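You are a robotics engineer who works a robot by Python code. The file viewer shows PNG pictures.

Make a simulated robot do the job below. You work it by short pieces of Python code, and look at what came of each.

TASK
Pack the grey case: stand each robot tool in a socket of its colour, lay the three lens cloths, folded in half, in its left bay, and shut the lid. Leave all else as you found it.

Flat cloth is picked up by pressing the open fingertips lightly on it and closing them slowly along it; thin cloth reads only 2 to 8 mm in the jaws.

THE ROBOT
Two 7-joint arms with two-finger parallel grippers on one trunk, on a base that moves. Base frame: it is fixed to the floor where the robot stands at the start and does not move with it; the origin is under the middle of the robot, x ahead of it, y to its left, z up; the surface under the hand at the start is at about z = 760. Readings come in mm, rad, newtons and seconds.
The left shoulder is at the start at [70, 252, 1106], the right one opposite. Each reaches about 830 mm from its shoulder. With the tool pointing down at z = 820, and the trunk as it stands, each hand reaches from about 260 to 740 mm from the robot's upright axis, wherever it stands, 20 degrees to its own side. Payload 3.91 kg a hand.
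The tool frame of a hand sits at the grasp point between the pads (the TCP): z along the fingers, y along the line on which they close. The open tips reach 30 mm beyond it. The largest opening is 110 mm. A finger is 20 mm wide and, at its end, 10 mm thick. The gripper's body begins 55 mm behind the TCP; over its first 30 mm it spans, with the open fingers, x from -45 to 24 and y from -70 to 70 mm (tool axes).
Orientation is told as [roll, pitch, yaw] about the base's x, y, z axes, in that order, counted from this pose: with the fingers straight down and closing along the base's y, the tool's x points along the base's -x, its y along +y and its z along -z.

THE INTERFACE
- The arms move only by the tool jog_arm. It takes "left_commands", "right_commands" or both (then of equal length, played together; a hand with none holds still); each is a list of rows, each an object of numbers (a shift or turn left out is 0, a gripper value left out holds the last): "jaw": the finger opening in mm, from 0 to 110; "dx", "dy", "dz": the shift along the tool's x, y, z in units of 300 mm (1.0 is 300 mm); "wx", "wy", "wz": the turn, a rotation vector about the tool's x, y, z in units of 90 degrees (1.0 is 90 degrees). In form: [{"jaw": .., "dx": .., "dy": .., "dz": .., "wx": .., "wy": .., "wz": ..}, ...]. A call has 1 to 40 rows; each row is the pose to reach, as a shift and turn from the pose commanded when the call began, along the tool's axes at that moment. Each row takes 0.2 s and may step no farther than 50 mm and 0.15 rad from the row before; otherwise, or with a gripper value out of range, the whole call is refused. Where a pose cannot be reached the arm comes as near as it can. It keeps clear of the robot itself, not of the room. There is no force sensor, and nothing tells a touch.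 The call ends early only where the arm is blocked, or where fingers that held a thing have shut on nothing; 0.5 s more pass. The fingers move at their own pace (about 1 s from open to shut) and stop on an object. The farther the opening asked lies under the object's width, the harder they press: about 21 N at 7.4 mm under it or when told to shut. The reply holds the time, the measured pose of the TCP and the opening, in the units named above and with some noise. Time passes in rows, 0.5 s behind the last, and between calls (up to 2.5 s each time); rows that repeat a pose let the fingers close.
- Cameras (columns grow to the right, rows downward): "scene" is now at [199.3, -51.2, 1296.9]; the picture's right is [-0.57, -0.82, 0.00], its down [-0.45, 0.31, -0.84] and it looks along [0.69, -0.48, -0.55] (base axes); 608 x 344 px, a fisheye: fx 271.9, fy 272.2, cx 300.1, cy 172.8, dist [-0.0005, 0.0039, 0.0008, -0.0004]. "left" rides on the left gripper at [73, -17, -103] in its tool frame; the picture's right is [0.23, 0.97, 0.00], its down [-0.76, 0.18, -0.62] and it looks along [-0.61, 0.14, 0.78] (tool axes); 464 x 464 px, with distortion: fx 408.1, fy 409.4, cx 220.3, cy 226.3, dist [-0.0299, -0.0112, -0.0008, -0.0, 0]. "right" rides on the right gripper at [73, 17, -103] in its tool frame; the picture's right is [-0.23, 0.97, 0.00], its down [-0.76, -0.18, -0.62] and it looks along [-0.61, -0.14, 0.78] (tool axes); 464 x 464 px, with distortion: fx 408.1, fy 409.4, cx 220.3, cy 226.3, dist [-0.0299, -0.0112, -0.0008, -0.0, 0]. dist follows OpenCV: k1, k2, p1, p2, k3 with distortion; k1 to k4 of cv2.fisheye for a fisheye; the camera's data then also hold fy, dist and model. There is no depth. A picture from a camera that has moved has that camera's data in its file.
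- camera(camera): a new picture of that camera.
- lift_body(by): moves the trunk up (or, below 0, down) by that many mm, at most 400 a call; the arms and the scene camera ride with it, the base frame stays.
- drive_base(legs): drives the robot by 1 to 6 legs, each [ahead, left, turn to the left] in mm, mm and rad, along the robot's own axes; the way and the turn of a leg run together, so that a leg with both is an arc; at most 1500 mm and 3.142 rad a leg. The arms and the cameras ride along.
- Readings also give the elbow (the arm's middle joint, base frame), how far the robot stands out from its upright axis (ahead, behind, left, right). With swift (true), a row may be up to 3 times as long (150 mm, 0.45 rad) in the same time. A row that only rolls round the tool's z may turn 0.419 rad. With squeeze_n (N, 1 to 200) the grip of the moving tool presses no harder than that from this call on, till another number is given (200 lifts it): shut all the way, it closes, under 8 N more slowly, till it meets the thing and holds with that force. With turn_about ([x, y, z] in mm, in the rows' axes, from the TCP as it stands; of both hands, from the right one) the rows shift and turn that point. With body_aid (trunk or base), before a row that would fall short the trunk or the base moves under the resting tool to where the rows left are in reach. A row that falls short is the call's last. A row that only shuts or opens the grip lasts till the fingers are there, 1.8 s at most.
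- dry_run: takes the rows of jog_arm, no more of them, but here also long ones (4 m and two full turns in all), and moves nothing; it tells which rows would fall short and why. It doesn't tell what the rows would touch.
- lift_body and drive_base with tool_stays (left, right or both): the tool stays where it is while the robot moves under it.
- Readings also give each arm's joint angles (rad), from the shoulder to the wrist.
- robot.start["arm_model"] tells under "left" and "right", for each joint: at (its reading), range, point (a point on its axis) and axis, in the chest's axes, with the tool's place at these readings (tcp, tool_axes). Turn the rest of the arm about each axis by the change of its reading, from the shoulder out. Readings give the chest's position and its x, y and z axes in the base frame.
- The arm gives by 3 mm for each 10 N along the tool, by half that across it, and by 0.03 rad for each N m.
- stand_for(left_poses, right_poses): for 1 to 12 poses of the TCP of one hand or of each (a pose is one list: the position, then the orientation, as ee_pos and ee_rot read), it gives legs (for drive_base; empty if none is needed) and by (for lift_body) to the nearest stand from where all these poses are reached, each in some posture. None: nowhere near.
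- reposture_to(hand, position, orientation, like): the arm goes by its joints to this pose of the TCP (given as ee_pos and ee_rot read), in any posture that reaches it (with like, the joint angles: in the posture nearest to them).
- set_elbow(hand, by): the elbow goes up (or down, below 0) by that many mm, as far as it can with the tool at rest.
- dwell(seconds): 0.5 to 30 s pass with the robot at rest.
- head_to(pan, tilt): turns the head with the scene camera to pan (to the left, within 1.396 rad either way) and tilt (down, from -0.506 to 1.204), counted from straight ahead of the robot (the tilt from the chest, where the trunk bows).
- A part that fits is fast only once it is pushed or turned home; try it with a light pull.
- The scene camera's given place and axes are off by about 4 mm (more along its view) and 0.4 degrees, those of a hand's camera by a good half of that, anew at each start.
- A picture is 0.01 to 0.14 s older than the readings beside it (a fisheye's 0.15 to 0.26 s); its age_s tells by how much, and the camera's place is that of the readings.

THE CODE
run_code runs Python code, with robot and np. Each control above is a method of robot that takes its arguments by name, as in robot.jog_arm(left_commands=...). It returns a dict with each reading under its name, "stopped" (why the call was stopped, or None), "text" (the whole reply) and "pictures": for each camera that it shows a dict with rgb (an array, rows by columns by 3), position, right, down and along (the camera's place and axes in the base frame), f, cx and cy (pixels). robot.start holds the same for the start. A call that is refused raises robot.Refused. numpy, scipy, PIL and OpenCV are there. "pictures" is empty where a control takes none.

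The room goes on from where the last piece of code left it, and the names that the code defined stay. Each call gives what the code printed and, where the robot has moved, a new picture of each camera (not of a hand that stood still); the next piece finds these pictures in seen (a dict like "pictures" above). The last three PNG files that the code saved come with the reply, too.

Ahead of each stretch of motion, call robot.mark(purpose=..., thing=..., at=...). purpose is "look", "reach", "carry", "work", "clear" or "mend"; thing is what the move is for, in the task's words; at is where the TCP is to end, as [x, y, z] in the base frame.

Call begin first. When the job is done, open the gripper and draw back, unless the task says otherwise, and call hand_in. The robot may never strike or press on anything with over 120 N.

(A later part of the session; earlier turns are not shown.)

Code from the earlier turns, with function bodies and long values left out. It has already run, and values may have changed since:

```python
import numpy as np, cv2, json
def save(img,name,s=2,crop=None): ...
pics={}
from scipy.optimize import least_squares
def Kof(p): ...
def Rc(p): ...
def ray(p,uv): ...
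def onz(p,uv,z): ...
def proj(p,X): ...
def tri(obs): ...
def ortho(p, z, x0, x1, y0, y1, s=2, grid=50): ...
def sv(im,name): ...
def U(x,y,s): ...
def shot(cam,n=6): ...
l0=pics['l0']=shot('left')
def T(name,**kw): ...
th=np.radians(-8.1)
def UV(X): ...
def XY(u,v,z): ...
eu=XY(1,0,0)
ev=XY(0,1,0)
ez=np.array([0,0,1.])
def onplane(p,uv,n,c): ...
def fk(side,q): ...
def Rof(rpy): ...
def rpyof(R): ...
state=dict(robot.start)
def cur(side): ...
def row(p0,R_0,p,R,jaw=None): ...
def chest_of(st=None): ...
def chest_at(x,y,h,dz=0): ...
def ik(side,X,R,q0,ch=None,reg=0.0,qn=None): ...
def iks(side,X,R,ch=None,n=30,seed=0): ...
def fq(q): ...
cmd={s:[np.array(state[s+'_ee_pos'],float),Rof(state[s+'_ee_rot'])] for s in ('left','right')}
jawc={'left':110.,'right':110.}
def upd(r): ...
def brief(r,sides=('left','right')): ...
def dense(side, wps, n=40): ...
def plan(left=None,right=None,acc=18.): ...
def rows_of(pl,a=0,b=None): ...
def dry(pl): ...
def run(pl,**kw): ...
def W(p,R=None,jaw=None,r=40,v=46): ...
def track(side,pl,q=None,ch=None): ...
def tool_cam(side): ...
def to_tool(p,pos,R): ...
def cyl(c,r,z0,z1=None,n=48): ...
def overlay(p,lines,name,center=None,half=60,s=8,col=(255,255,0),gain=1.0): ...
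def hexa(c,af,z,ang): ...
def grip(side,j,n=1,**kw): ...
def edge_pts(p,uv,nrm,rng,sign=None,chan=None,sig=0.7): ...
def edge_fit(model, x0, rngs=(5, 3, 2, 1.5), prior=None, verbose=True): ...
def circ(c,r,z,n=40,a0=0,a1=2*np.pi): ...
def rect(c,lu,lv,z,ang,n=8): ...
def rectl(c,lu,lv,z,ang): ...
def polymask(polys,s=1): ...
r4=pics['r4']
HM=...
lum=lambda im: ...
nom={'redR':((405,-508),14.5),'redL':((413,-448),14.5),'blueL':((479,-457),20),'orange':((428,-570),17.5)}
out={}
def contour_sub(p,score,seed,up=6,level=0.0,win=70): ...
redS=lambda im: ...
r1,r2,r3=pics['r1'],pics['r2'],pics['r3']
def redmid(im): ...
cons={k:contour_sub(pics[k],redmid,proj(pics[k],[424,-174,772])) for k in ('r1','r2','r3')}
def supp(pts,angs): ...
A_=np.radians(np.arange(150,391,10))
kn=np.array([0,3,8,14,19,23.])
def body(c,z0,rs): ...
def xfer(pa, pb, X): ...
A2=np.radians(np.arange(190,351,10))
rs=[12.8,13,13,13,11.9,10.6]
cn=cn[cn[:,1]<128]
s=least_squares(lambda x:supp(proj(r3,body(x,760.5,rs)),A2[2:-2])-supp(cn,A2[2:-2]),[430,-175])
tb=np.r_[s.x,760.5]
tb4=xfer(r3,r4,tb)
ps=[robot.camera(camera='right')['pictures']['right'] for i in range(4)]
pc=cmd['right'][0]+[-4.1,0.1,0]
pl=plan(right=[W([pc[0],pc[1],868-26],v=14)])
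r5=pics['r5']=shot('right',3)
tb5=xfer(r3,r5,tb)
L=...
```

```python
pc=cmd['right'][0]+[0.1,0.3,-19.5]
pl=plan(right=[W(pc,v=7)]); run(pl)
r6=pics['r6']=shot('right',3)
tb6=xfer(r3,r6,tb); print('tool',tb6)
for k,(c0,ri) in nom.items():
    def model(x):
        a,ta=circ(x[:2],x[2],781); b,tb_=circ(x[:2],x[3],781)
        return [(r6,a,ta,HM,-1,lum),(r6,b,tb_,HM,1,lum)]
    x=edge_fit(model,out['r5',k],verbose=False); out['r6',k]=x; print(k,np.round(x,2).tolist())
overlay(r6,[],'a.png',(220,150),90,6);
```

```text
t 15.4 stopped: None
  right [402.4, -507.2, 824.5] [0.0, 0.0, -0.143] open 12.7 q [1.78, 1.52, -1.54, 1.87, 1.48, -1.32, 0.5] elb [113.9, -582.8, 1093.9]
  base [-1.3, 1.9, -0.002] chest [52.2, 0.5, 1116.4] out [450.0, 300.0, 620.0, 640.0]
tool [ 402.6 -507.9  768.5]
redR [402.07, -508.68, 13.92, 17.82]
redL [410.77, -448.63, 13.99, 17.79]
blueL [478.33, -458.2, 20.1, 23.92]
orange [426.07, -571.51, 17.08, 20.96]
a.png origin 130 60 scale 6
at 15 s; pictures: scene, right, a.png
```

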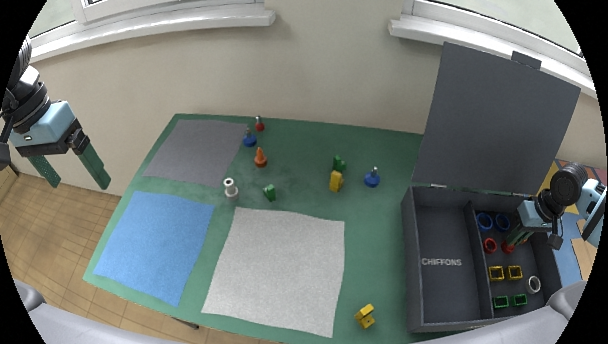

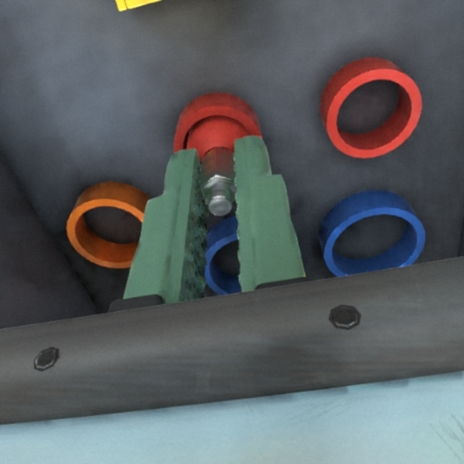

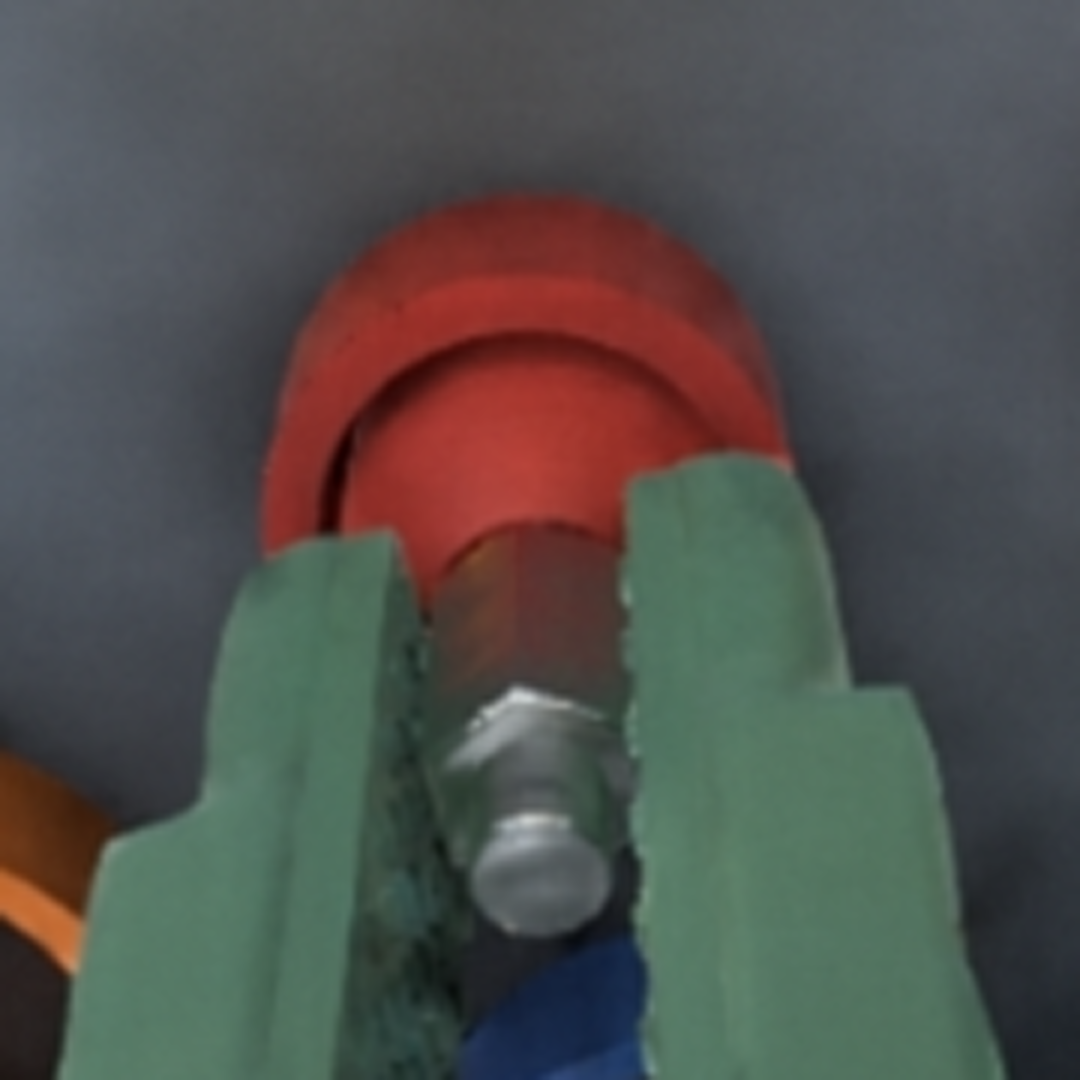

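```python
ZF,ZR=768.5,782.5
for n,p,q,z in [('floor BR',r4,U(358,808,3),ZF),('div floor back',r4,U(1278,650,3),ZF),('div floor',r4,U(1322,50,3),ZF),('right floor',r4,U(10,160,3),ZF)]:
    print(n,UV(onz(p,q,z)))
print('right rim inner',UV(onplane(r4,U(10,655,3),ev,-543)),UV(onplane(r4,U(212,952,3),ev,-543)))
print('left rim outer',UV(onplane(r1,U(80,0,2.5),ev,-166)),UV(onplane(r1,U(420,760,2.5),ev,-166)),'left foot',UV(onz(r1,U(235,0,2.5),760)))
for k in nom: print(k,UV(onz(r6,proj(r6,[*out['r6',k][:2],781]),ZR)))
Ruv=np.stack([eu,ev,ez],1)
def box(lo,hi): lo=np.array(lo,float);hi=np.array(hi,float); return (Ruv@((lo+hi)/2),Ruv,(hi-lo)/2)
HING=XY(589,-356,837)
def lidbox(ang):
    d=-eu*np.cos(ang)+ez*np.sin(ang); n=np.cross(d,ev)
    return (HING+d*155,np.stack([d,ev,n],1),np.array([155,192,4.]))
ENV={'lid':lidbox(np.radians(105)),'wallL':box((282,-170,760),(586,-164,834)),'wallR':box((282,-548,760),(586,-542,834)),
 'wallF':box((282,-548,760),(289,-164,834)),'wallB':box((580,-548,760),(586,-164,834)),'div':box((282,-340,760),(586,-334,808)),
 'table':box((245,-556,720),(858,560,760)),'wall':box((890,-2000,0),(1000,2000,2500)),'sill':box((850,-2000,1055),(1000,2000,1105))}
def sdf(b,X):
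    q=np.abs((X-b[0])@b[1])-b[2]
    return np.linalg.norm(np.maximum(q,0),axis=-1)+np.minimum(q.max(-1),0)
def gridbox(x,y,z,st=8):
    g=[np.linspace(a,b,max(2,int((b-a)/st)+2)) for a,b in (x,y,z)]
    G=np.stack(np.meshgrid(*g,indexing='ij'),-1); m=np.ones(G.shape[:3],bool); m[1:-1,1:-1,1:-1]=False
    return G[m]
def hand_pts(side,j):
    h=j/2; sg=1 if side=='right' else -1; o={}
    o['finger']=np.vstack([gridbox((-10,10),(h,h+10),(8,30)),gridbox((-10,10),(-h-10,-h),(8,30)),gridbox((-10,10),(h,h+15),(-40,8)),gridbox((-10,10),(-h-15,-h),(-40,8)),
        gridbox((-13,13),(h,h+19),(-55,-40)),gridbox((-13,13),(-h-19,-h),(-55,-40))])
    o['body']=np.vstack([gridbox((-45,24),(-72,72),(-85,-55)),gridbox((-45,28),(-75,75),(-110,-85))])
    o['cam']=gridbox((58,108),(sg*17-22,sg*17+26) if sg>0 else (-43,5),(-140,-88))
    return o
def robot_pts(side,p,R,j,q,ch=None):
    C,cp=ch or chest_of(); x,Rq,pts,axs=fk(side,q); pts=pts@C.T+cp; axs=axs@C.T
    o={k:(v@R.T+p,0.) for k,v in hand_pts(side,j).items()}
    t=np.linspace(0,1,9)[:,None]
    o['neck']=(p+R[:,2]*-(110+80*t),42.)
    o['wrist']=(pts[5]+axs[5]*(t-.5)*60,42.)
    o['fore']=(pts[3]+(pts[5]-pts[3])*t*0.62,64.)
    o['fore2']=(pts[3]+(pts[5]-pts[3])*(0.62+0.38*t),45.)
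    o['upper']=(pts[1]+(pts[3]-pts[1])*t,62.)
    return o
def check(side,pl,q=None,ch=None,env=None,thr=25,skip=()):
    q=np.array(state[side+'_joint angles']) if q is None else q; mm=9; em=0; best={}
    for i,(p,R,j) in enumerate(pl[side]):
        q,e,el,m=ik(side,p,R,q,ch); mm=min(mm,m); em=max(em,e)
        for k,(X,r_) in robot_pts(side,p,R,j,q,ch).items():
            for n,b in (env or ENV).items():
                if (k,n) in skip: continue
                d=sdf(b,X).min()-r_
                if d<thr and d<best.get((k,n),(1e9,))[0]: best[k,n]=(round(d),i)
    print(side,'end q',fq(q),'elbow',el,'margin',round(mm,2),'err',round(em,1),'close:',best); return q
b2=np.array([617,-184,0.]); Rb=Rof((0,-0.2,th-1.45))
p=cmd['right'][0]
pl=plan(right=[W([p[0],p[1],905],jaw=30,r=35),W(XY(500,-230,915),Rof((0,-0.1,th-0.9)),jaw=36,r=60),W(XY(560,-70,905),Rb,r=50),W(b2+[0,12,872],Rb),W(b2+[0,0,816],Rb)])
check('right',pl); dry(pl)
```

```text
floor BR [ 576.1 -542.   768.5]
div floor back [ 577.4 -337.8  768.5]
div floor [ 459.6 -339.3  768.5]
right floor [ 428.6 -542.5  768.5]
right rim inner [ 479.7 -543.   833.2] [ 544.9 -543.   834.8]
left rim outer [ 374.1 -166.   829.3] [ 541.8 -166.   834.3] left foot [ 386.5 -164.9  760. ]
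redR [ 469.  -446.8  782.5]
redL [ 469.1 -386.7  782.5]
blueL [ 536.7 -386.7  782.5]
orange [ 501.3 -505.   782.5]
right end q [1.87, 0.37, -1.54, 1.16, 1.27, -1.6, 2.4] elbow [ 384.2 -344.  1041.8] margin 0.22 err 0.0 close: {('body', 'lid'): (16, 11), ('fore', 'lid'): (14, 17), ('finger', 'table'): (25, 17), ('fore2', 'lid'): (24, 17)}
18 rows; dry: every row is in reach
at 15 s; pictures: scene
```

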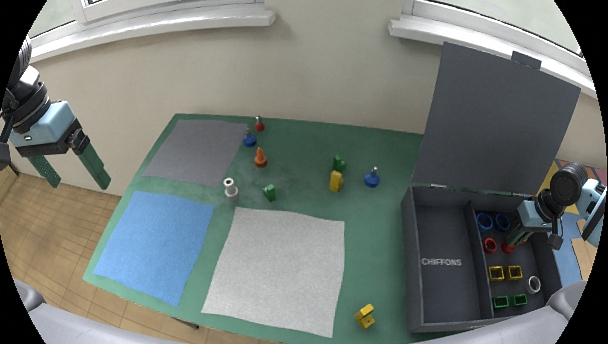

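```python
def tcp_for(c,ztip,R,d=20):
    # TCP such that the tool-frame point (0,0,d) lies on the vertical axis through c, fingertip centre at height ztip
    P_=np.array([c[0],c[1],ztip])-R[:,2]*(30-d)
    return P_-R[:,2]*d
for pit,yw in ((-0.2,-1.45),(-0.3,-1.45),(-0.35,-1.45),(-0.35,-1.3),(-0.35,-1.57),(-0.45,-1.45)):
    Rb=Rof((0,pit,th+yw)); gp=tcp_for(b2,785,Rb)
    pl=plan(right=[W([p[0],p[1],905],jaw=30,r=35),W(XY(490,-230,915),Rof((0,pit*0.6,th+yw*0.65)),jaw=36,r=60),W(XY(570,-60,895),Rb,r=50),W(gp+[0,10,55],Rb,r=10),W(gp,Rb)])
    print(pit,yw,gp); check('right',pl,thr=35,skip=[('finger','table')])
```

```text
-0.2 -1.45 [ 617.1 -178.   814.4]
right end q [1.87, 0.36, -1.53, 1.15, 1.27, -1.61, 2.4] elbow [ 385.2 -339.1 1040.1] margin 0.22 err 0.0 close: {('body', 'lid'): (14, 11), ('fore', 'lid'): (15, 17), ('fore2', 'lid'): (28, 17)}
-0.3 -1.45 [ 617.2 -175.1  813.7]
right end q [1.87, 0.3, -1.55, 1.11, 1.21, -1.67, 2.42] elbow [ 389.5 -321.3 1039.4] margin 0.15 err 0.0 close: {('body', 'lid'): (19, 11), ('fore', 'lid'): (24, 17)}
-0.35 -1.45 [ 617.2 -173.7  813.2]
right end q [1.87, 0.27, -1.57, 1.09, 1.18, -1.7, 2.42] elbow [ 391.2 -311.9 1038.7] margin 0.11 err 0.0 close: {('body', 'lid'): (22, 11), ('fore', 'lid'): (29, 17)}
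-0.35 -1.3 [ 615.7 -173.8  813.2]
right end q [1.87, 0.3, -1.57, 1.16, 1.15, -1.67, 2.32] elbow [ 389.  -322.3 1038.1] margin 0.13 err 0.0 close: {('body', 'lid'): (27, 10), ('fore', 'lid'): (32, 16)}
-0.35 -1.57 [ 618.4 -173.8  813.2]
right end q [1.87, 0.25, -1.56, 1.03, 1.21, -1.71, 2.5] elbow [ 392.7 -303.8 1039.1] margin 0.09 err 0.0 close: {('body', 'lid'): (19, 12), ('finger', 'lid'): (34, 12), ('fore', 'lid'): (27, 18)}
-0.45 -1.45 [ 617.3 -171.   812. ]
right end q [1.87, 0.21, -1.59, 1.03, 1.13, -1.75, 2.42] elbow [ 393.8 -292.5 1036.5] margin 0.04 err 0.0 close: {('finger', 'lid'): (35, 11), ('body', 'lid'): (27, 11)}
at 15 s; pictures: none, as the robot has not moved
```

```python
def with_release(side,pl,j):
    pl={k:[(cmd[k][0],cmd[k][1],j if k==side else jawc[k])]+v for k,v in pl.items()}; return pl
Rb=Rof((0,-0.35,th-1.3)); gp=tcp_for(b2,785,Rb)
robot.mark(purpose="clear", thing="red robot tool", at=[p[0],p[1],823])
grip('right',30)
robot.mark(purpose="reach", thing="near blue robot tool", at=gp.tolist())
pl=plan(right=[W([p[0],p[1],905],jaw=30,r=35),W(XY(490,-230,915),Rof((0,-0.2,th-0.85)),jaw=36,r=60),W(XY(570,-70,895),Rb,r=50),W(gp+[0,8,52],Rb,r=10)])
check('right',pl)
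if dry(pl): run(pl)
r7=pics['r7']=shot('right',3)
def blueL(c,z0=760): return cyl(c,19,z0,z0+16)+cyl(c,6.5,z0+16,z0+44)+cyl(c,3.7,z0+52)
overlay(r7,blueL(b2),'a.png',np.r_[b2[:2],780],80,7);
```

```text
t 16.0 stopped: None
  right [402.6, -507.3, 822.1] [0.0, 0.0, -0.143] open 29.8 q [1.78, 1.52, -1.54, 1.87, 1.48, -1.31, 0.5] elb [115.1, -582.9, 1093.0]
  base [-1.3, 1.9, -0.002] chest [52.8, 0.1, 1116.2] out [450.0, 300.0, 620.0, 640.0]
right end q [1.95, 0.31, -1.54, 1.21, 1.2, -1.76, 2.33] elbow [ 393.9 -323.3 1063.3] margin 0.14 err 0.0 close: {('body', 'lid'): (23, 10)}
16 rows; dry: every row is in reach
t 19.6 stopped: None
  right [615.5, -165.3, 864.9] [-0.002, -0.354, -1.442] open 35.6 q [1.98, 0.3, -1.59, 1.2, 1.24, -1.74, 2.34] elb [395.0, -322.0, 1071.1]
  base [-1.3, 1.9, -0.002] chest [52.7, 0.2, 1116.1] out [670.0, 300.0, 620.0, 390.0]
a.png origin 136 0 scale 7
at 20 s; pictures: scene, right, a.png
```

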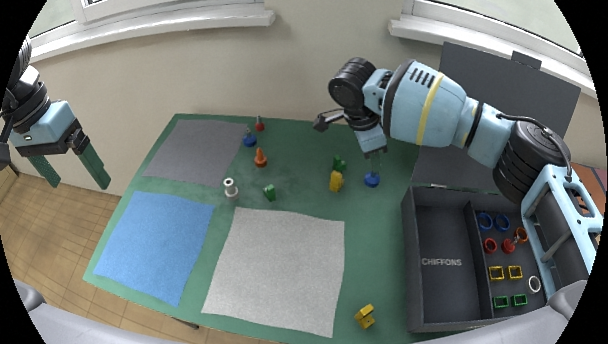

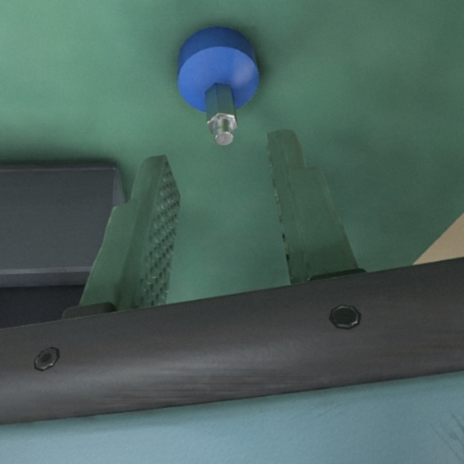

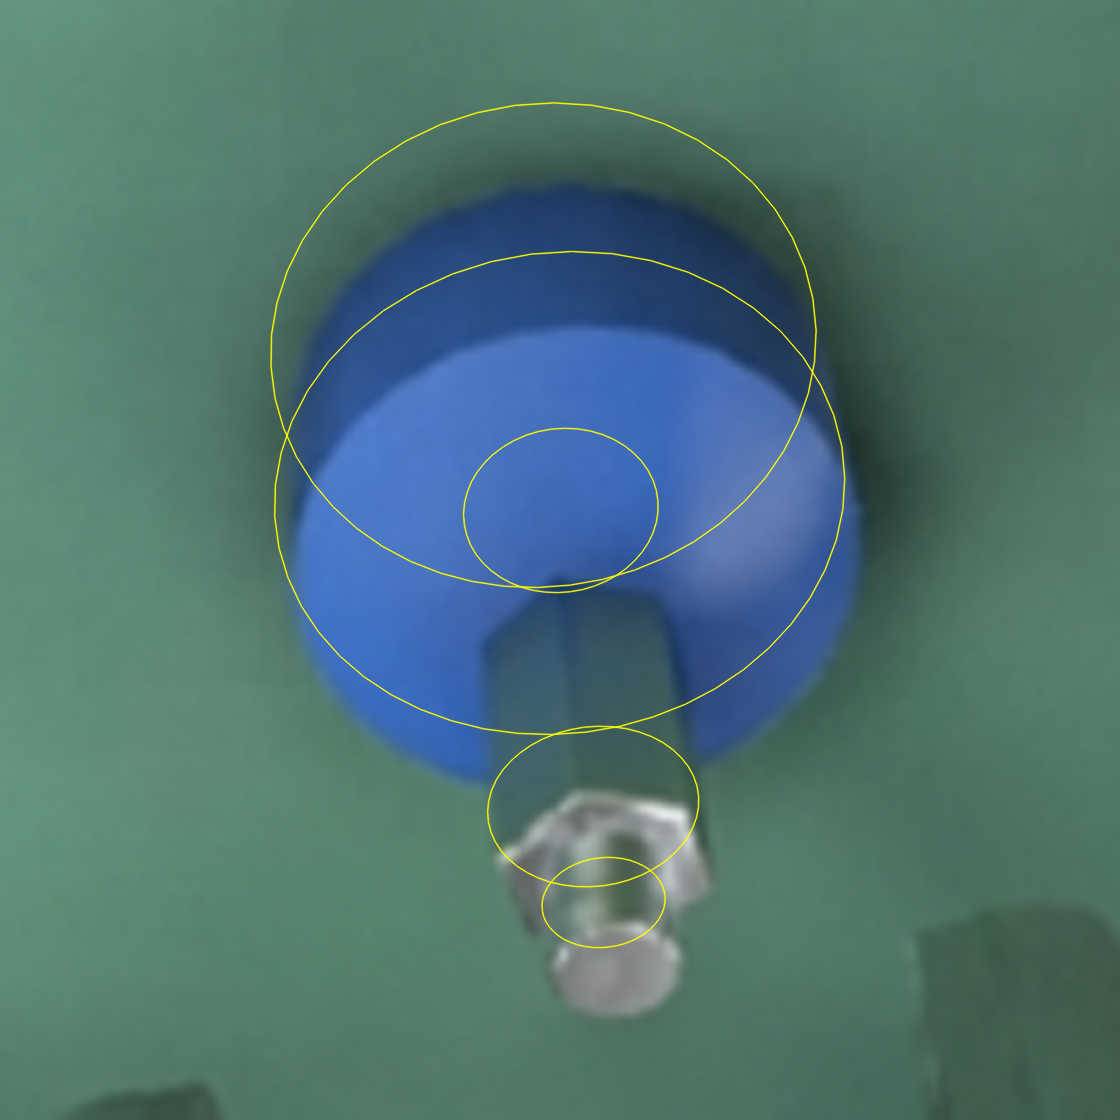

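```python
blueS=lambda im:(im[...,2]-im[...,1])-8
def fit_round(p,score,c0,prof,z0=760.,free_z=False,amax=(170,370),cut=None,seedz=8):
    cn=contour_sub(p,score,proj(p,[c0[0],c0[1],z0+seedz]))
    if cut is not None: cn=cn[cn[:,1]<cut]
    A=np.radians(np.arange(amax[0],amax[1]+1,8))
    def pts(x):
        z=x[2] if free_z else z0
        return np.vstack([circ(x,r_,z+h,90)[0] for r_,h in prof])
    s=least_squares(lambda x:supp(proj(p,pts(x)),A)-supp(cn,A),[c0[0],c0[1]]+([z0] if free_z else []),loss='soft_l1',f_scale=0.4)
    print('fit',np.round(s.x,2).tolist(),'rms',np.sqrt(np.mean(s.fun**2)).round(2)); return s.x
BP=[(19,0),(19,15)]
x=fit_round(r7,blueS,(618,-190),BP,amax=(130,410))
x2=fit_round(r7,blueS,(618,-190),BP,free_z=True,amax=(130,410))
def blueL(c,z0=760): return cyl(c,19,z0,z0+15)+cyl(c,7,z0+23,z0+44)+cyl(c,3.7,z0+52)
overlay(r7,blueL(x),'a.png',np.r_[x[:2],780],80,7);
print(tri([(r7,proj(r7,[*x[:2],812])),(l0,U(173,314,2.5))]))
```

```text
fit [617.55, -189.47] rms 1.43
fit [617.57, -185.73, 766.09] rms 0.28
a.png origin 138 7 scale 7
(array([ 615.2, -179.9,  817.8]), [array([-6.4, -5.4]), array([-1.8,  2.1])])
at 20 s; pictures: a.png
```

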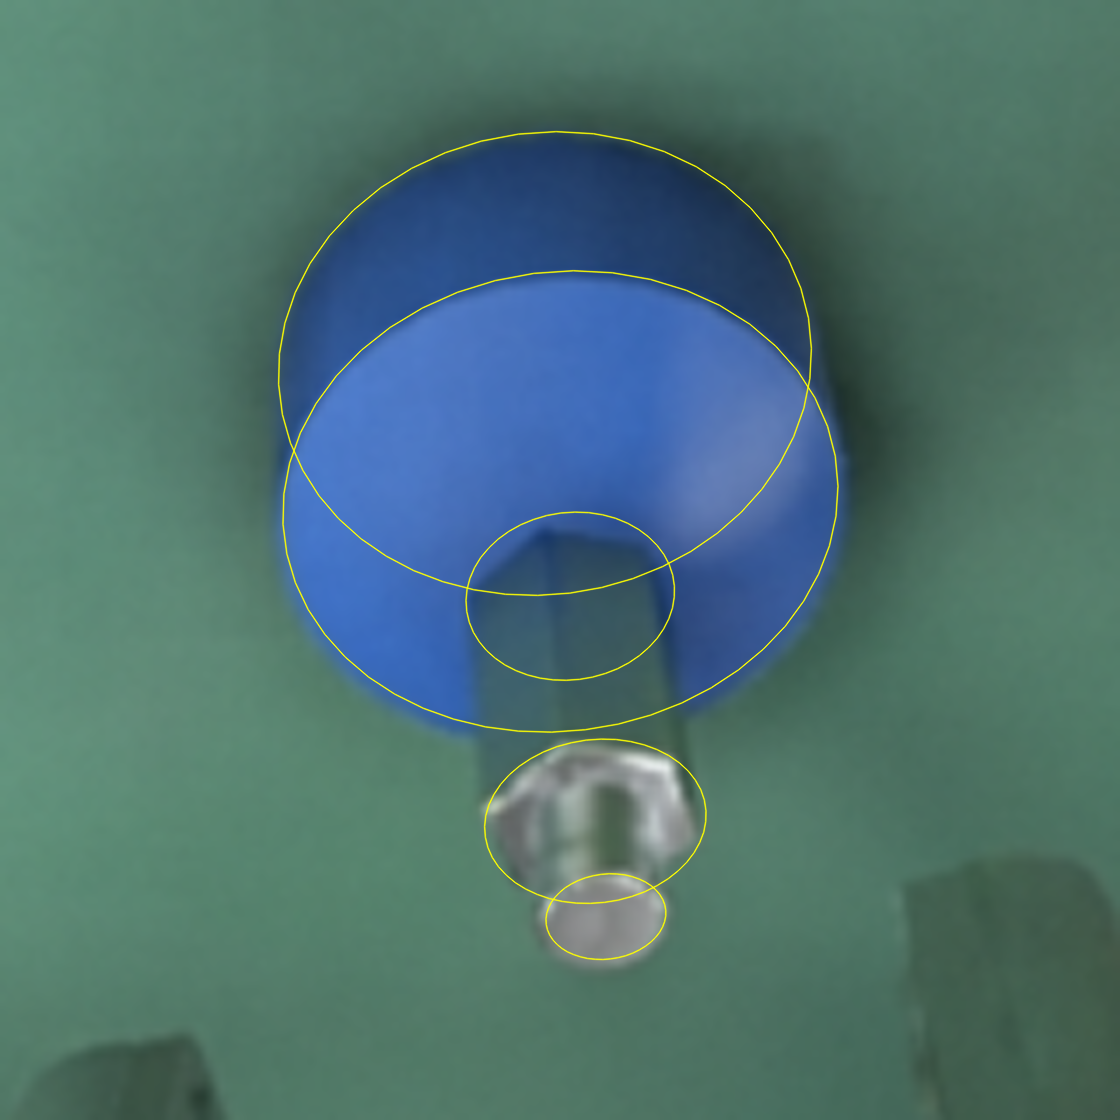

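```python
gp=tcp_for((617.5,-186.8),792,Rb,d=18); print(gp)
pl=plan(right=[W(gp+[0,2,25],r=10,v=20),W(gp,v=14)]); check('right',pl); run(pl)
r8=pics['r8']=shot('right',3)
cn7=contour_sub(r7,blueS,proj(r7,[617.5,-187,772])); cn8=contour_sub(r8,blueS,proj(r8,[617.5,-187,772]))
overlay(r8,blueL((617.5,-187),764)+[onz(r8,cn8,764)],'a.png',np.r_[x[:2],785],90,6);
x=fit_round(r8,blueS,(618,-187),BP,free_z=True,amax=(175,365))
```

```text
[ 616.2 -176.6  820.2]
right end q [1.91, 0.31, -1.62, 1.18, 1.2, -1.66, 2.33] elbow [ 391.1 -325.8 1049.6] margin 0.29 err 0.0 close: {}
t 20.8 stopped: None
  right [616.4, -176.9, 820.1] [0.0, -0.354, -1.442] open 35.6 q [1.9, 0.31, -1.61, 1.17, 1.19, -1.66, 2.32] elb [390.1, -325.0, 1046.9]
  base [-1.3, 1.9, -0.002] chest [52.7, 0.2, 1116.2] out [670.0, 300.0, 620.0, 390.0]
a.png origin 132 60 scale 6
fit [616.71, -186.78, 763.83] rms 0.21
at 21 s; pictures: scene, right, a.png
```

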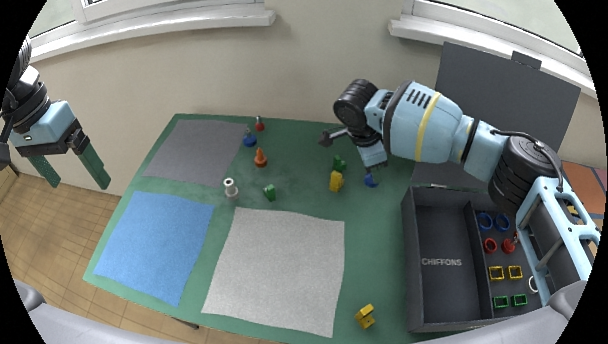

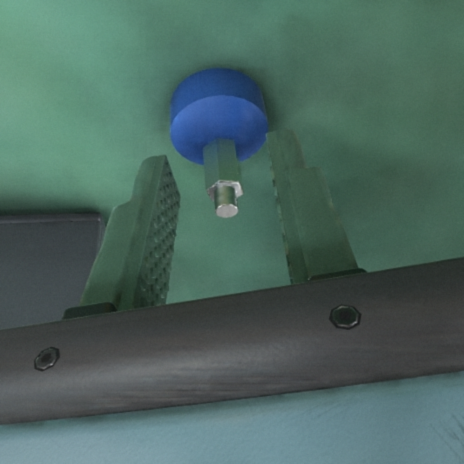

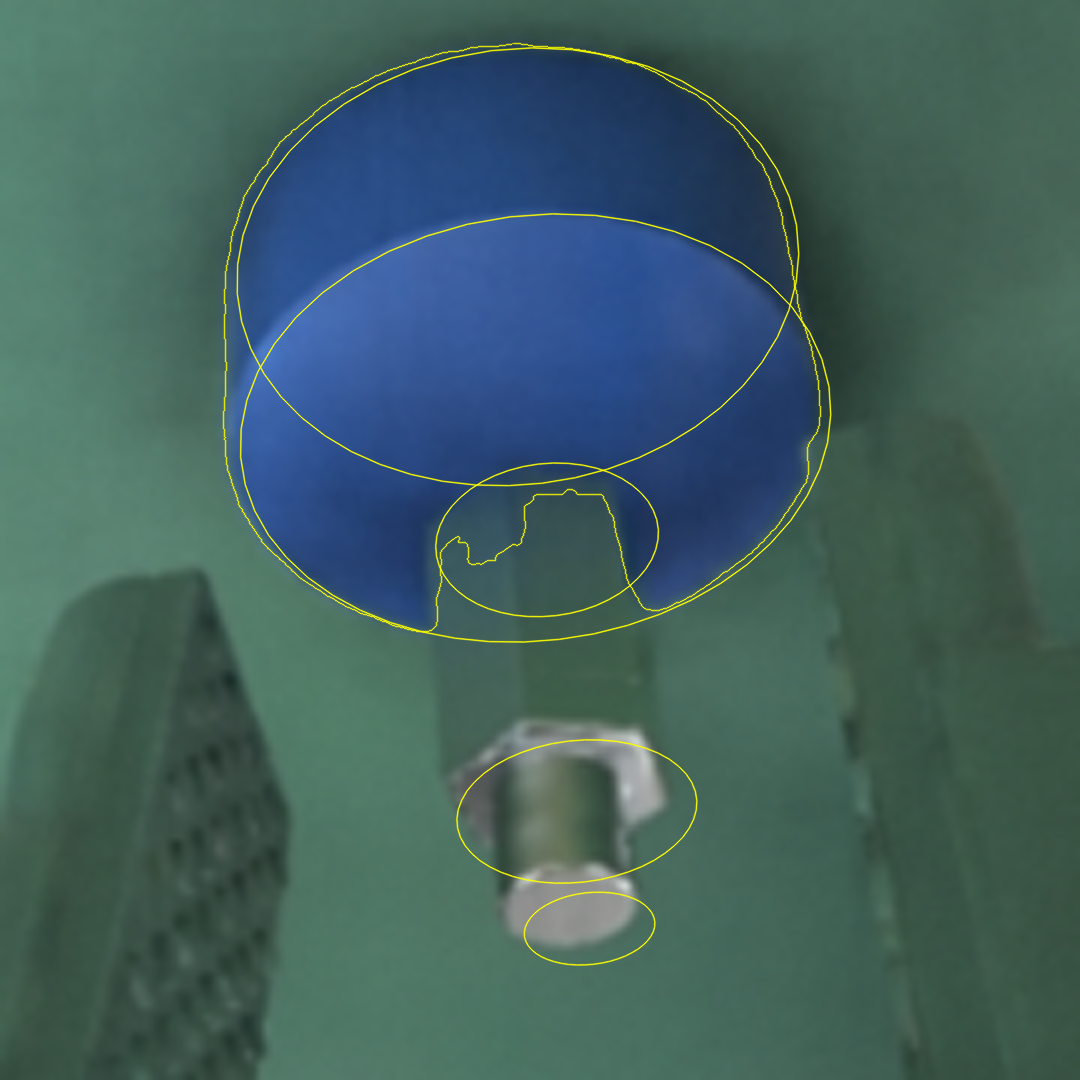

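```python
grip('right',0,squeeze_n=20)
r9=pics['r9']=shot('right',3)
x=fit_round(r9,blueS,(617,-187),BP,z0=763.5,amax=(200,345),cut=125)
tb=np.r_[x,763.5]; ref=r9
pz,Rz_=cur('right'); off=cmd['right'][1].T@(tb-pz); print('tool in hand',off)
SK={'redL':(469.1,-386.7),'redR':(469,-446.8),'blueL':(536.7,-386.7),'blueR':(536.7,-446.8),'orange':(501.3,-505),
    'yelL':(401.5,-386.7),'yelR':(401.5,-446.8),'grnL':(334,-386.7),'grnR':(334,-446.8),'white':(364,-505)}
Rp=Rof((0,-0.35,th)); hp=XY(*SK['blueR'],ZR+22)-Rp@off
robot.mark(purpose="carry", thing="blue robot tool to a blue socket", at=(hp-[0,0,36]).tolist())
pl=plan(right=[W(gp+[0,5,60],r=25),W(XY(565,-70,915),Rb,r=50),W(XY(480,-230,920),Rof((0,-0.35,th-0.8)),r=60),W(hp+[-12,3,50],Rp,r=30),W(hp,Rp)])
check('right',pl)
if dry(pl): run(pl)
r10=pics['r10']=shot('right',3)
overlay(r10,[xfer(ref,r10,l) for l in blueL(tb,763.5)]+[(l,(0,255,255)) for l in cyl(XY(*SK['blueR'],0),20,ZR)+cyl(XY(*SK['blueL'],0),20,ZR)],'a.png',(230,150),190,4);
```

```text
t 21.6 stopped: None
  right [616.3, -176.7, 820.1] [0.002, -0.354, -1.442] open 12.7 q [1.9, 0.31, -1.61, 1.18, 1.19, -1.66, 2.33] elb [390.1, -325.0, 1046.9]
  base [-1.3, 1.9, -0.002] chest [52.6, 0.2, 1116.2] out [670.0, 300.0, 620.0, 390.0]
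fit [615.49, -187.54] rms 0.14
tool in hand [ 9.4 -2.2 56.8]
right end q [1.94, 1.56, -1.63, 1.92, 1.31, -1.08, 0.57] elbow [ 101.5 -584.5 1100. ] margin 0.13 err 0.0 close: {}
16 rows; dry: every row is in reach
t 25.3 stopped: None
  right [457.4, -514.4, 860.8] [-0.002, -0.351, -0.142] open 12.7 q [1.96, 1.57, -1.65, 1.92, 1.31, -1.08, 0.57] elb [100.9, -585.1, 1100.0]
  base [-1.3, 1.9, -0.002] chest [52.3, 0.1, 1115.5] out [480.0, 300.0, 620.0, 650.0]
a.png origin 40 0 scale 4
at 25 s; pictures: scene, right, a.png
```

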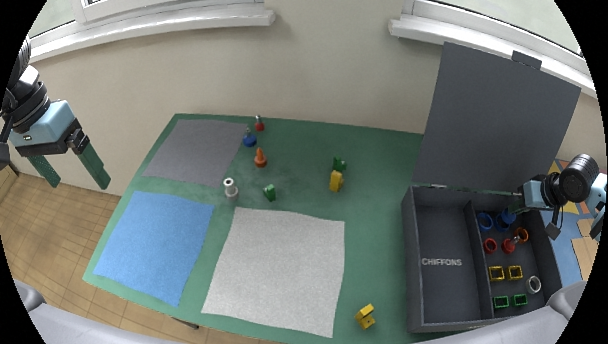

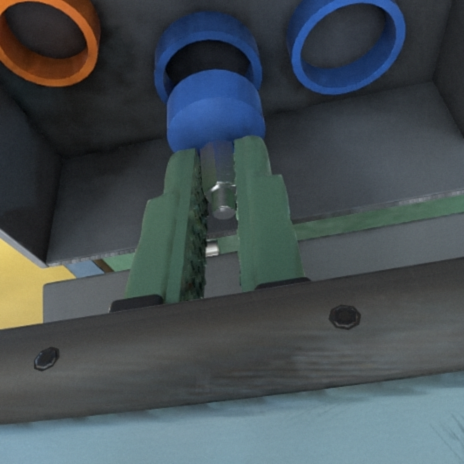

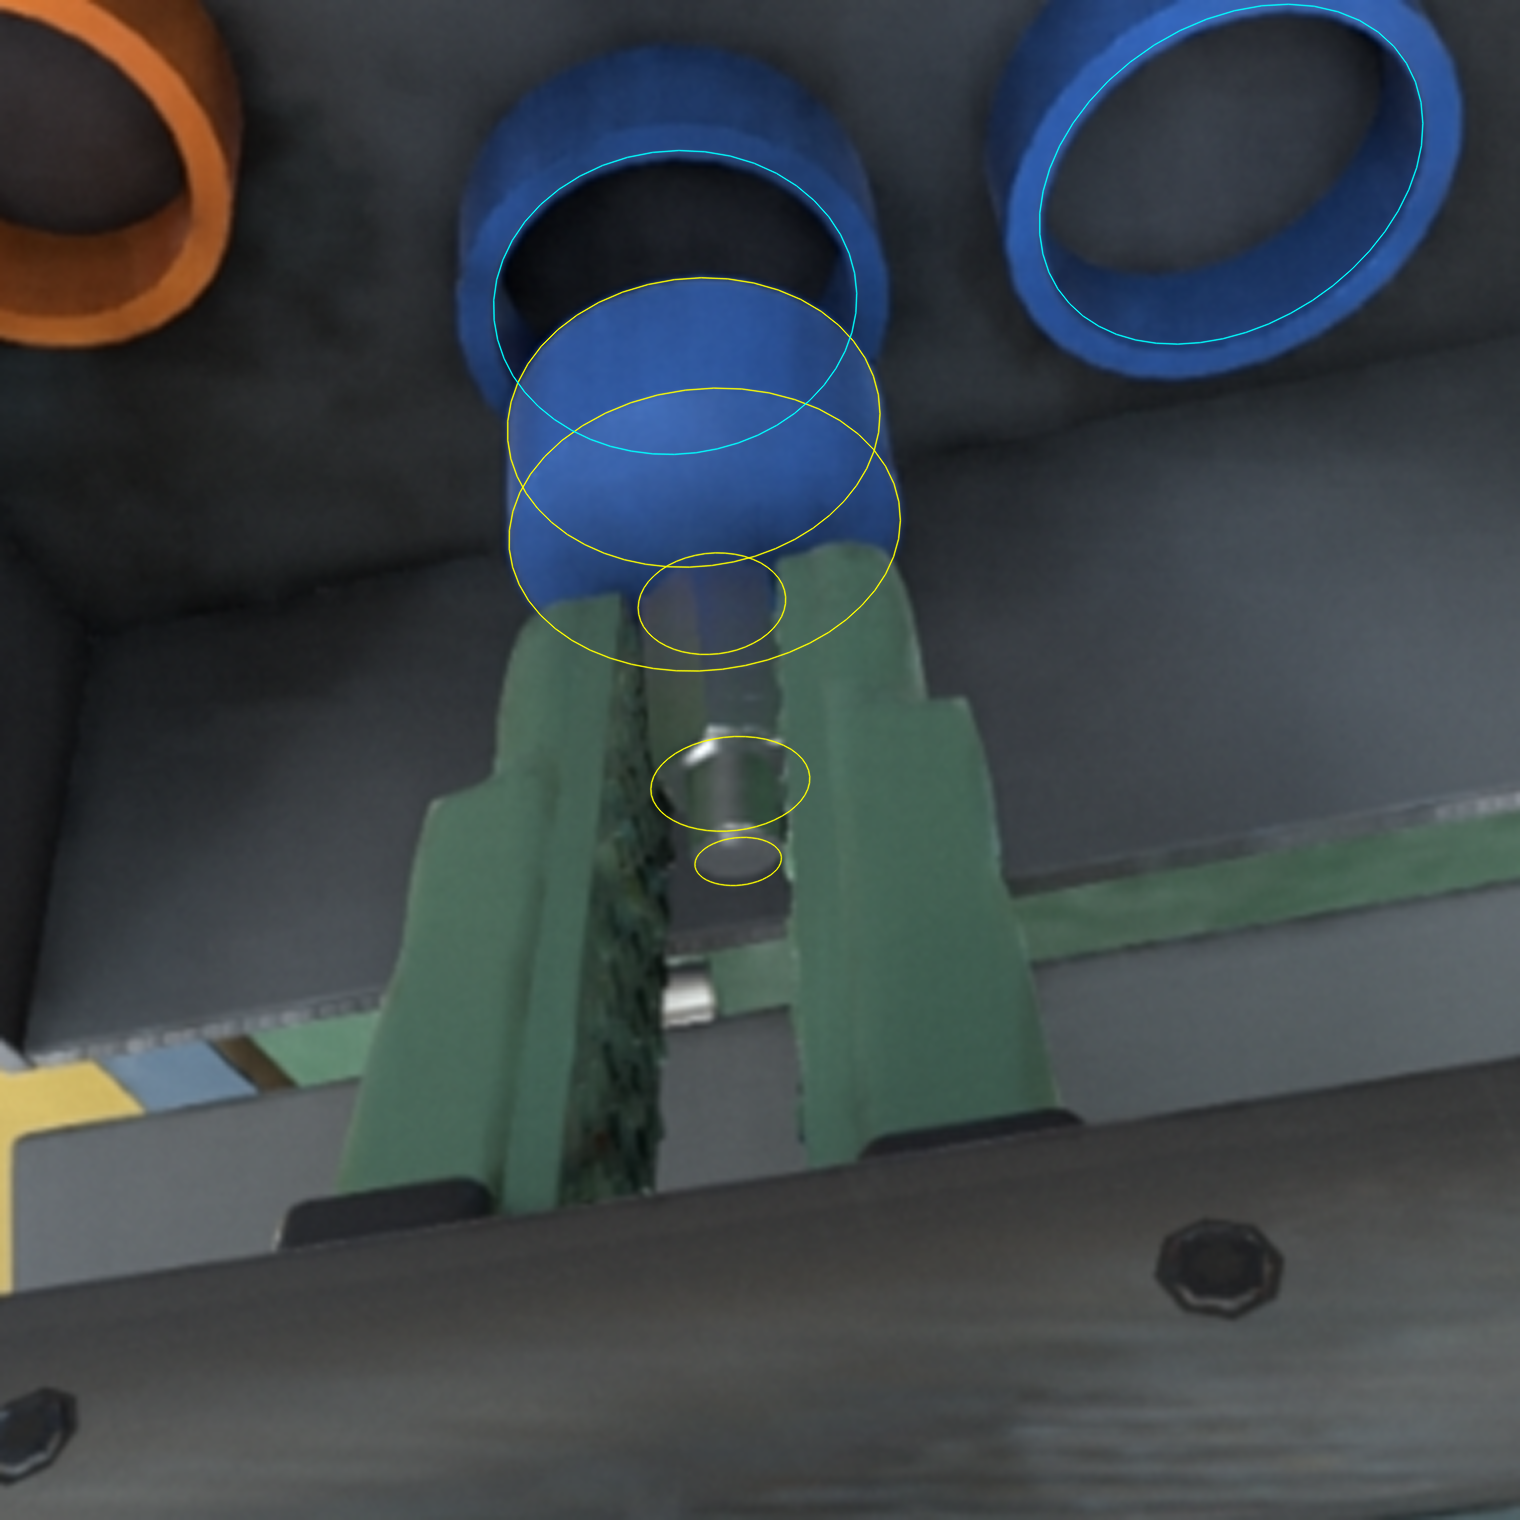

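```python
RAD={'red':(13.82,17.6),'blue':(19.9,23.7),'orange':(16.9,20.7),'white':(16.9,20.7)}
RECT={'yel':((23,35),(30,42)),'grn':((17,33),(24,40))}
def skpos(k,x):
    a=th+x[3]; d=np.array(SK[k])-[469,-446.8]
    return XY(469,-446.8,ZR)+x[:3]+np.array([d[0]*np.cos(a)-d[1]*np.sin(a),d[0]*np.sin(a)+d[1]*np.cos(a),0])
def kind(k): return k[:-1] if k[-1] in 'LR' else k
def sock_curves(k,x):
    c=skpos(k,x); kd=kind(k)
    if kd in RAD: return circ(c,RAD[kd][0],c[2]),circ(c,RAD[kd][1],c[2])
    return rect(c,*RECT[kd][0],c[2],th+x[3]),rect(c,*RECT[kd][1],c[2],th+x[3])
def handmask(p,toolpts,j=13,grow=5):
    m=polymask([[(0,322),(464,248),(464,464),(0,464)]]).astype(np.uint8)
    pos,R=cur('right'); h=j/2
    for B in (gridbox((-10,10),(h,h+10),(8,30)),gridbox((-10,10),(-h-10,-h),(8,30)),gridbox((-10,10),(h,h+15),(-50,8)),gridbox((-10,10),(-h-15,-h),(-50,8))):
        cv2.fillConvexPoly(m,cv2.convexHull(np.round(proj(p,B@R.T+pos)).astype(np.int32)),1)
    for X in toolpts: cv2.fillConvexPoly(m,cv2.convexHull(np.round(proj(p,X)).astype(np.int32)),1)
    return cv2.dilate(m,np.ones((2*grow+1,2*grow+1),np.uint8))>0
def fit_case(p,keys,mask,x0=(0,0,0,0),rngs=(6,4,2,1.5)):
    def model(x):
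        o=[]
        for k in keys:
            (a,ta),(b,tb_)=sock_curves(k,x); o+=[(p,a,ta,mask,-1,lum),(p,b,tb_,mask,1,lum)]
        return o
    x=edge_fit(model,x0,rngs,prior=lambda x:np.array([x[3]*50])); print('case',np.round(x,3).tolist()); return x
def sock_lines(keys,x):
    o=[]
    for k in keys:
        c=skpos(k,x); kd=kind(k)
        if kd in RAD: o+=cyl(c,RAD[kd][0],c[2])+cyl(c,RAD[kd][1],c[2])
        else: o+=[rectl(c,*RECT[kd][i],c[2],th+x[3]) for i in (0,1)]
    return o
tl=[xfer(ref,r10,l) for l in blueL(tb,763.5)]
mask=handmask(r10,[np.vstack(tl)])
keys=['blueR','blueL','orange']
xc=fit_case(r10,keys,mask)
tnow=xfer(ref,r10,tb); d=skpos('blueR',xc)-tnow; print('tool',tnow,'shift',d)
overlay(r10,tl[:1]+[(l,(0,255,255)) for l in sock_lines(keys,xc)],'a.png',(230,150),190,4,gain=1.4);
```

```text
n 168 med res 0.13
case [-0.015, -0.139, 1.295, 0.0]
tool [ 466.6 -516.6  804. ] shift [  1.8  -1.5 -20.2]
a.png origin 40 0 scale 4
at 25 s; pictures: a.png
```

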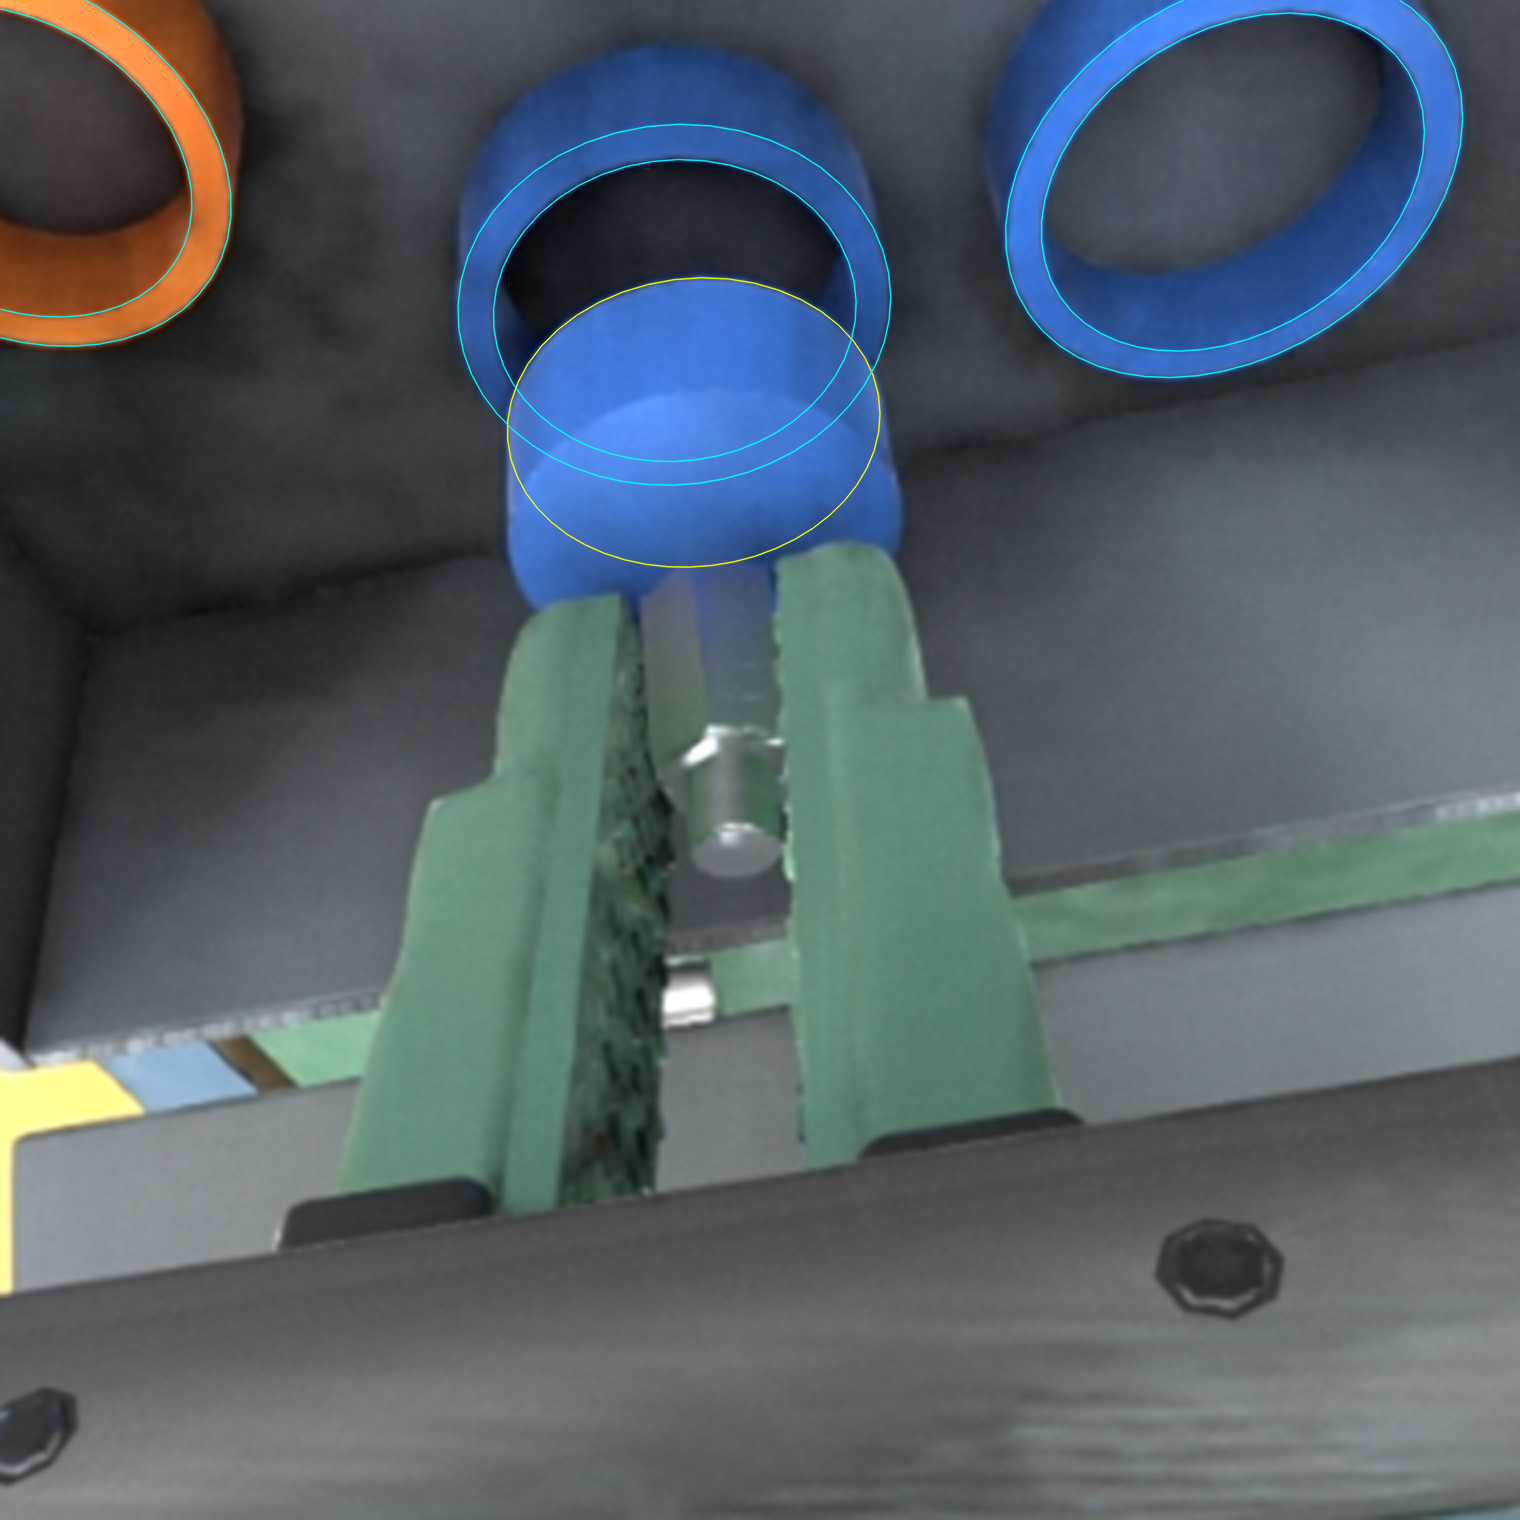

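```python
def insert(d,depth=14.,first=4.):
    p0=cmd['right'][0]+[d[0],d[1],0]; z0=cur('right')[0][2]-cmd['right'][0][2]
    if first:
        run(plan(right=[W(p0+[0,0,min(-1,d[2]+8)],r=3,v=12),W(p0+[0,0,d[2]-first],v=7)]))
        lag=cur('right')[0][2]-cmd['right'][0][2]-z0; print('held up by',round(lag,1))
        if lag>1.8: return False
        run(plan(right=[W(p0+[0,0,d[2]-depth-0.5],v=7)]))
    else:
        run(plan(right=[W(p0+[0,0,min(-1,d[2]+8)],r=3,v=12),W(p0+[0,0,d[2]-depth-0.5],v=7)]))
    lag=cur('right')[0][2]-cmd['right'][0][2]-z0; print('held up by',round(lag,1)); return lag<3
ok=insert(d)
r11=pics['r11']=shot('right',3)
overlay(r11,[xfer(ref,r11,l) for l in blueL(tb,763.5)][1:],'a.png',(220,150),110,5,gain=1.4);
```

```text
t 26.4 stopped: None
  right [460.1, -516.0, 836.7] [-0.004, -0.351, -0.142] open 12.7 q [1.92, 1.54, -1.68, 1.89, 1.28, -1.01, 0.59] elb [108.1, -584.1, 1096.2]
  base [-1.3, 1.9, -0.002] chest [52.5, 0.1, 1115.5] out [480.0, 300.0, 620.0, 650.0]
held up by 0.1
t 27.1 stopped: None
  right [460.3, -516.1, 827.7] [-0.004, -0.353, -0.142] open 12.7 q [1.9, 1.54, -1.68, 1.88, 1.26, -0.99, 0.6] elb [110.0, -584.1, 1094.9]
  base [-1.3, 1.9, -0.002] chest [52.2, 0.2, 1115.5] out [480.0, 300.0, 620.0, 640.0]
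held up by 1.6
a.png origin 110 40 scale 5
at 27 s; pictures: scene, right, a.png
```

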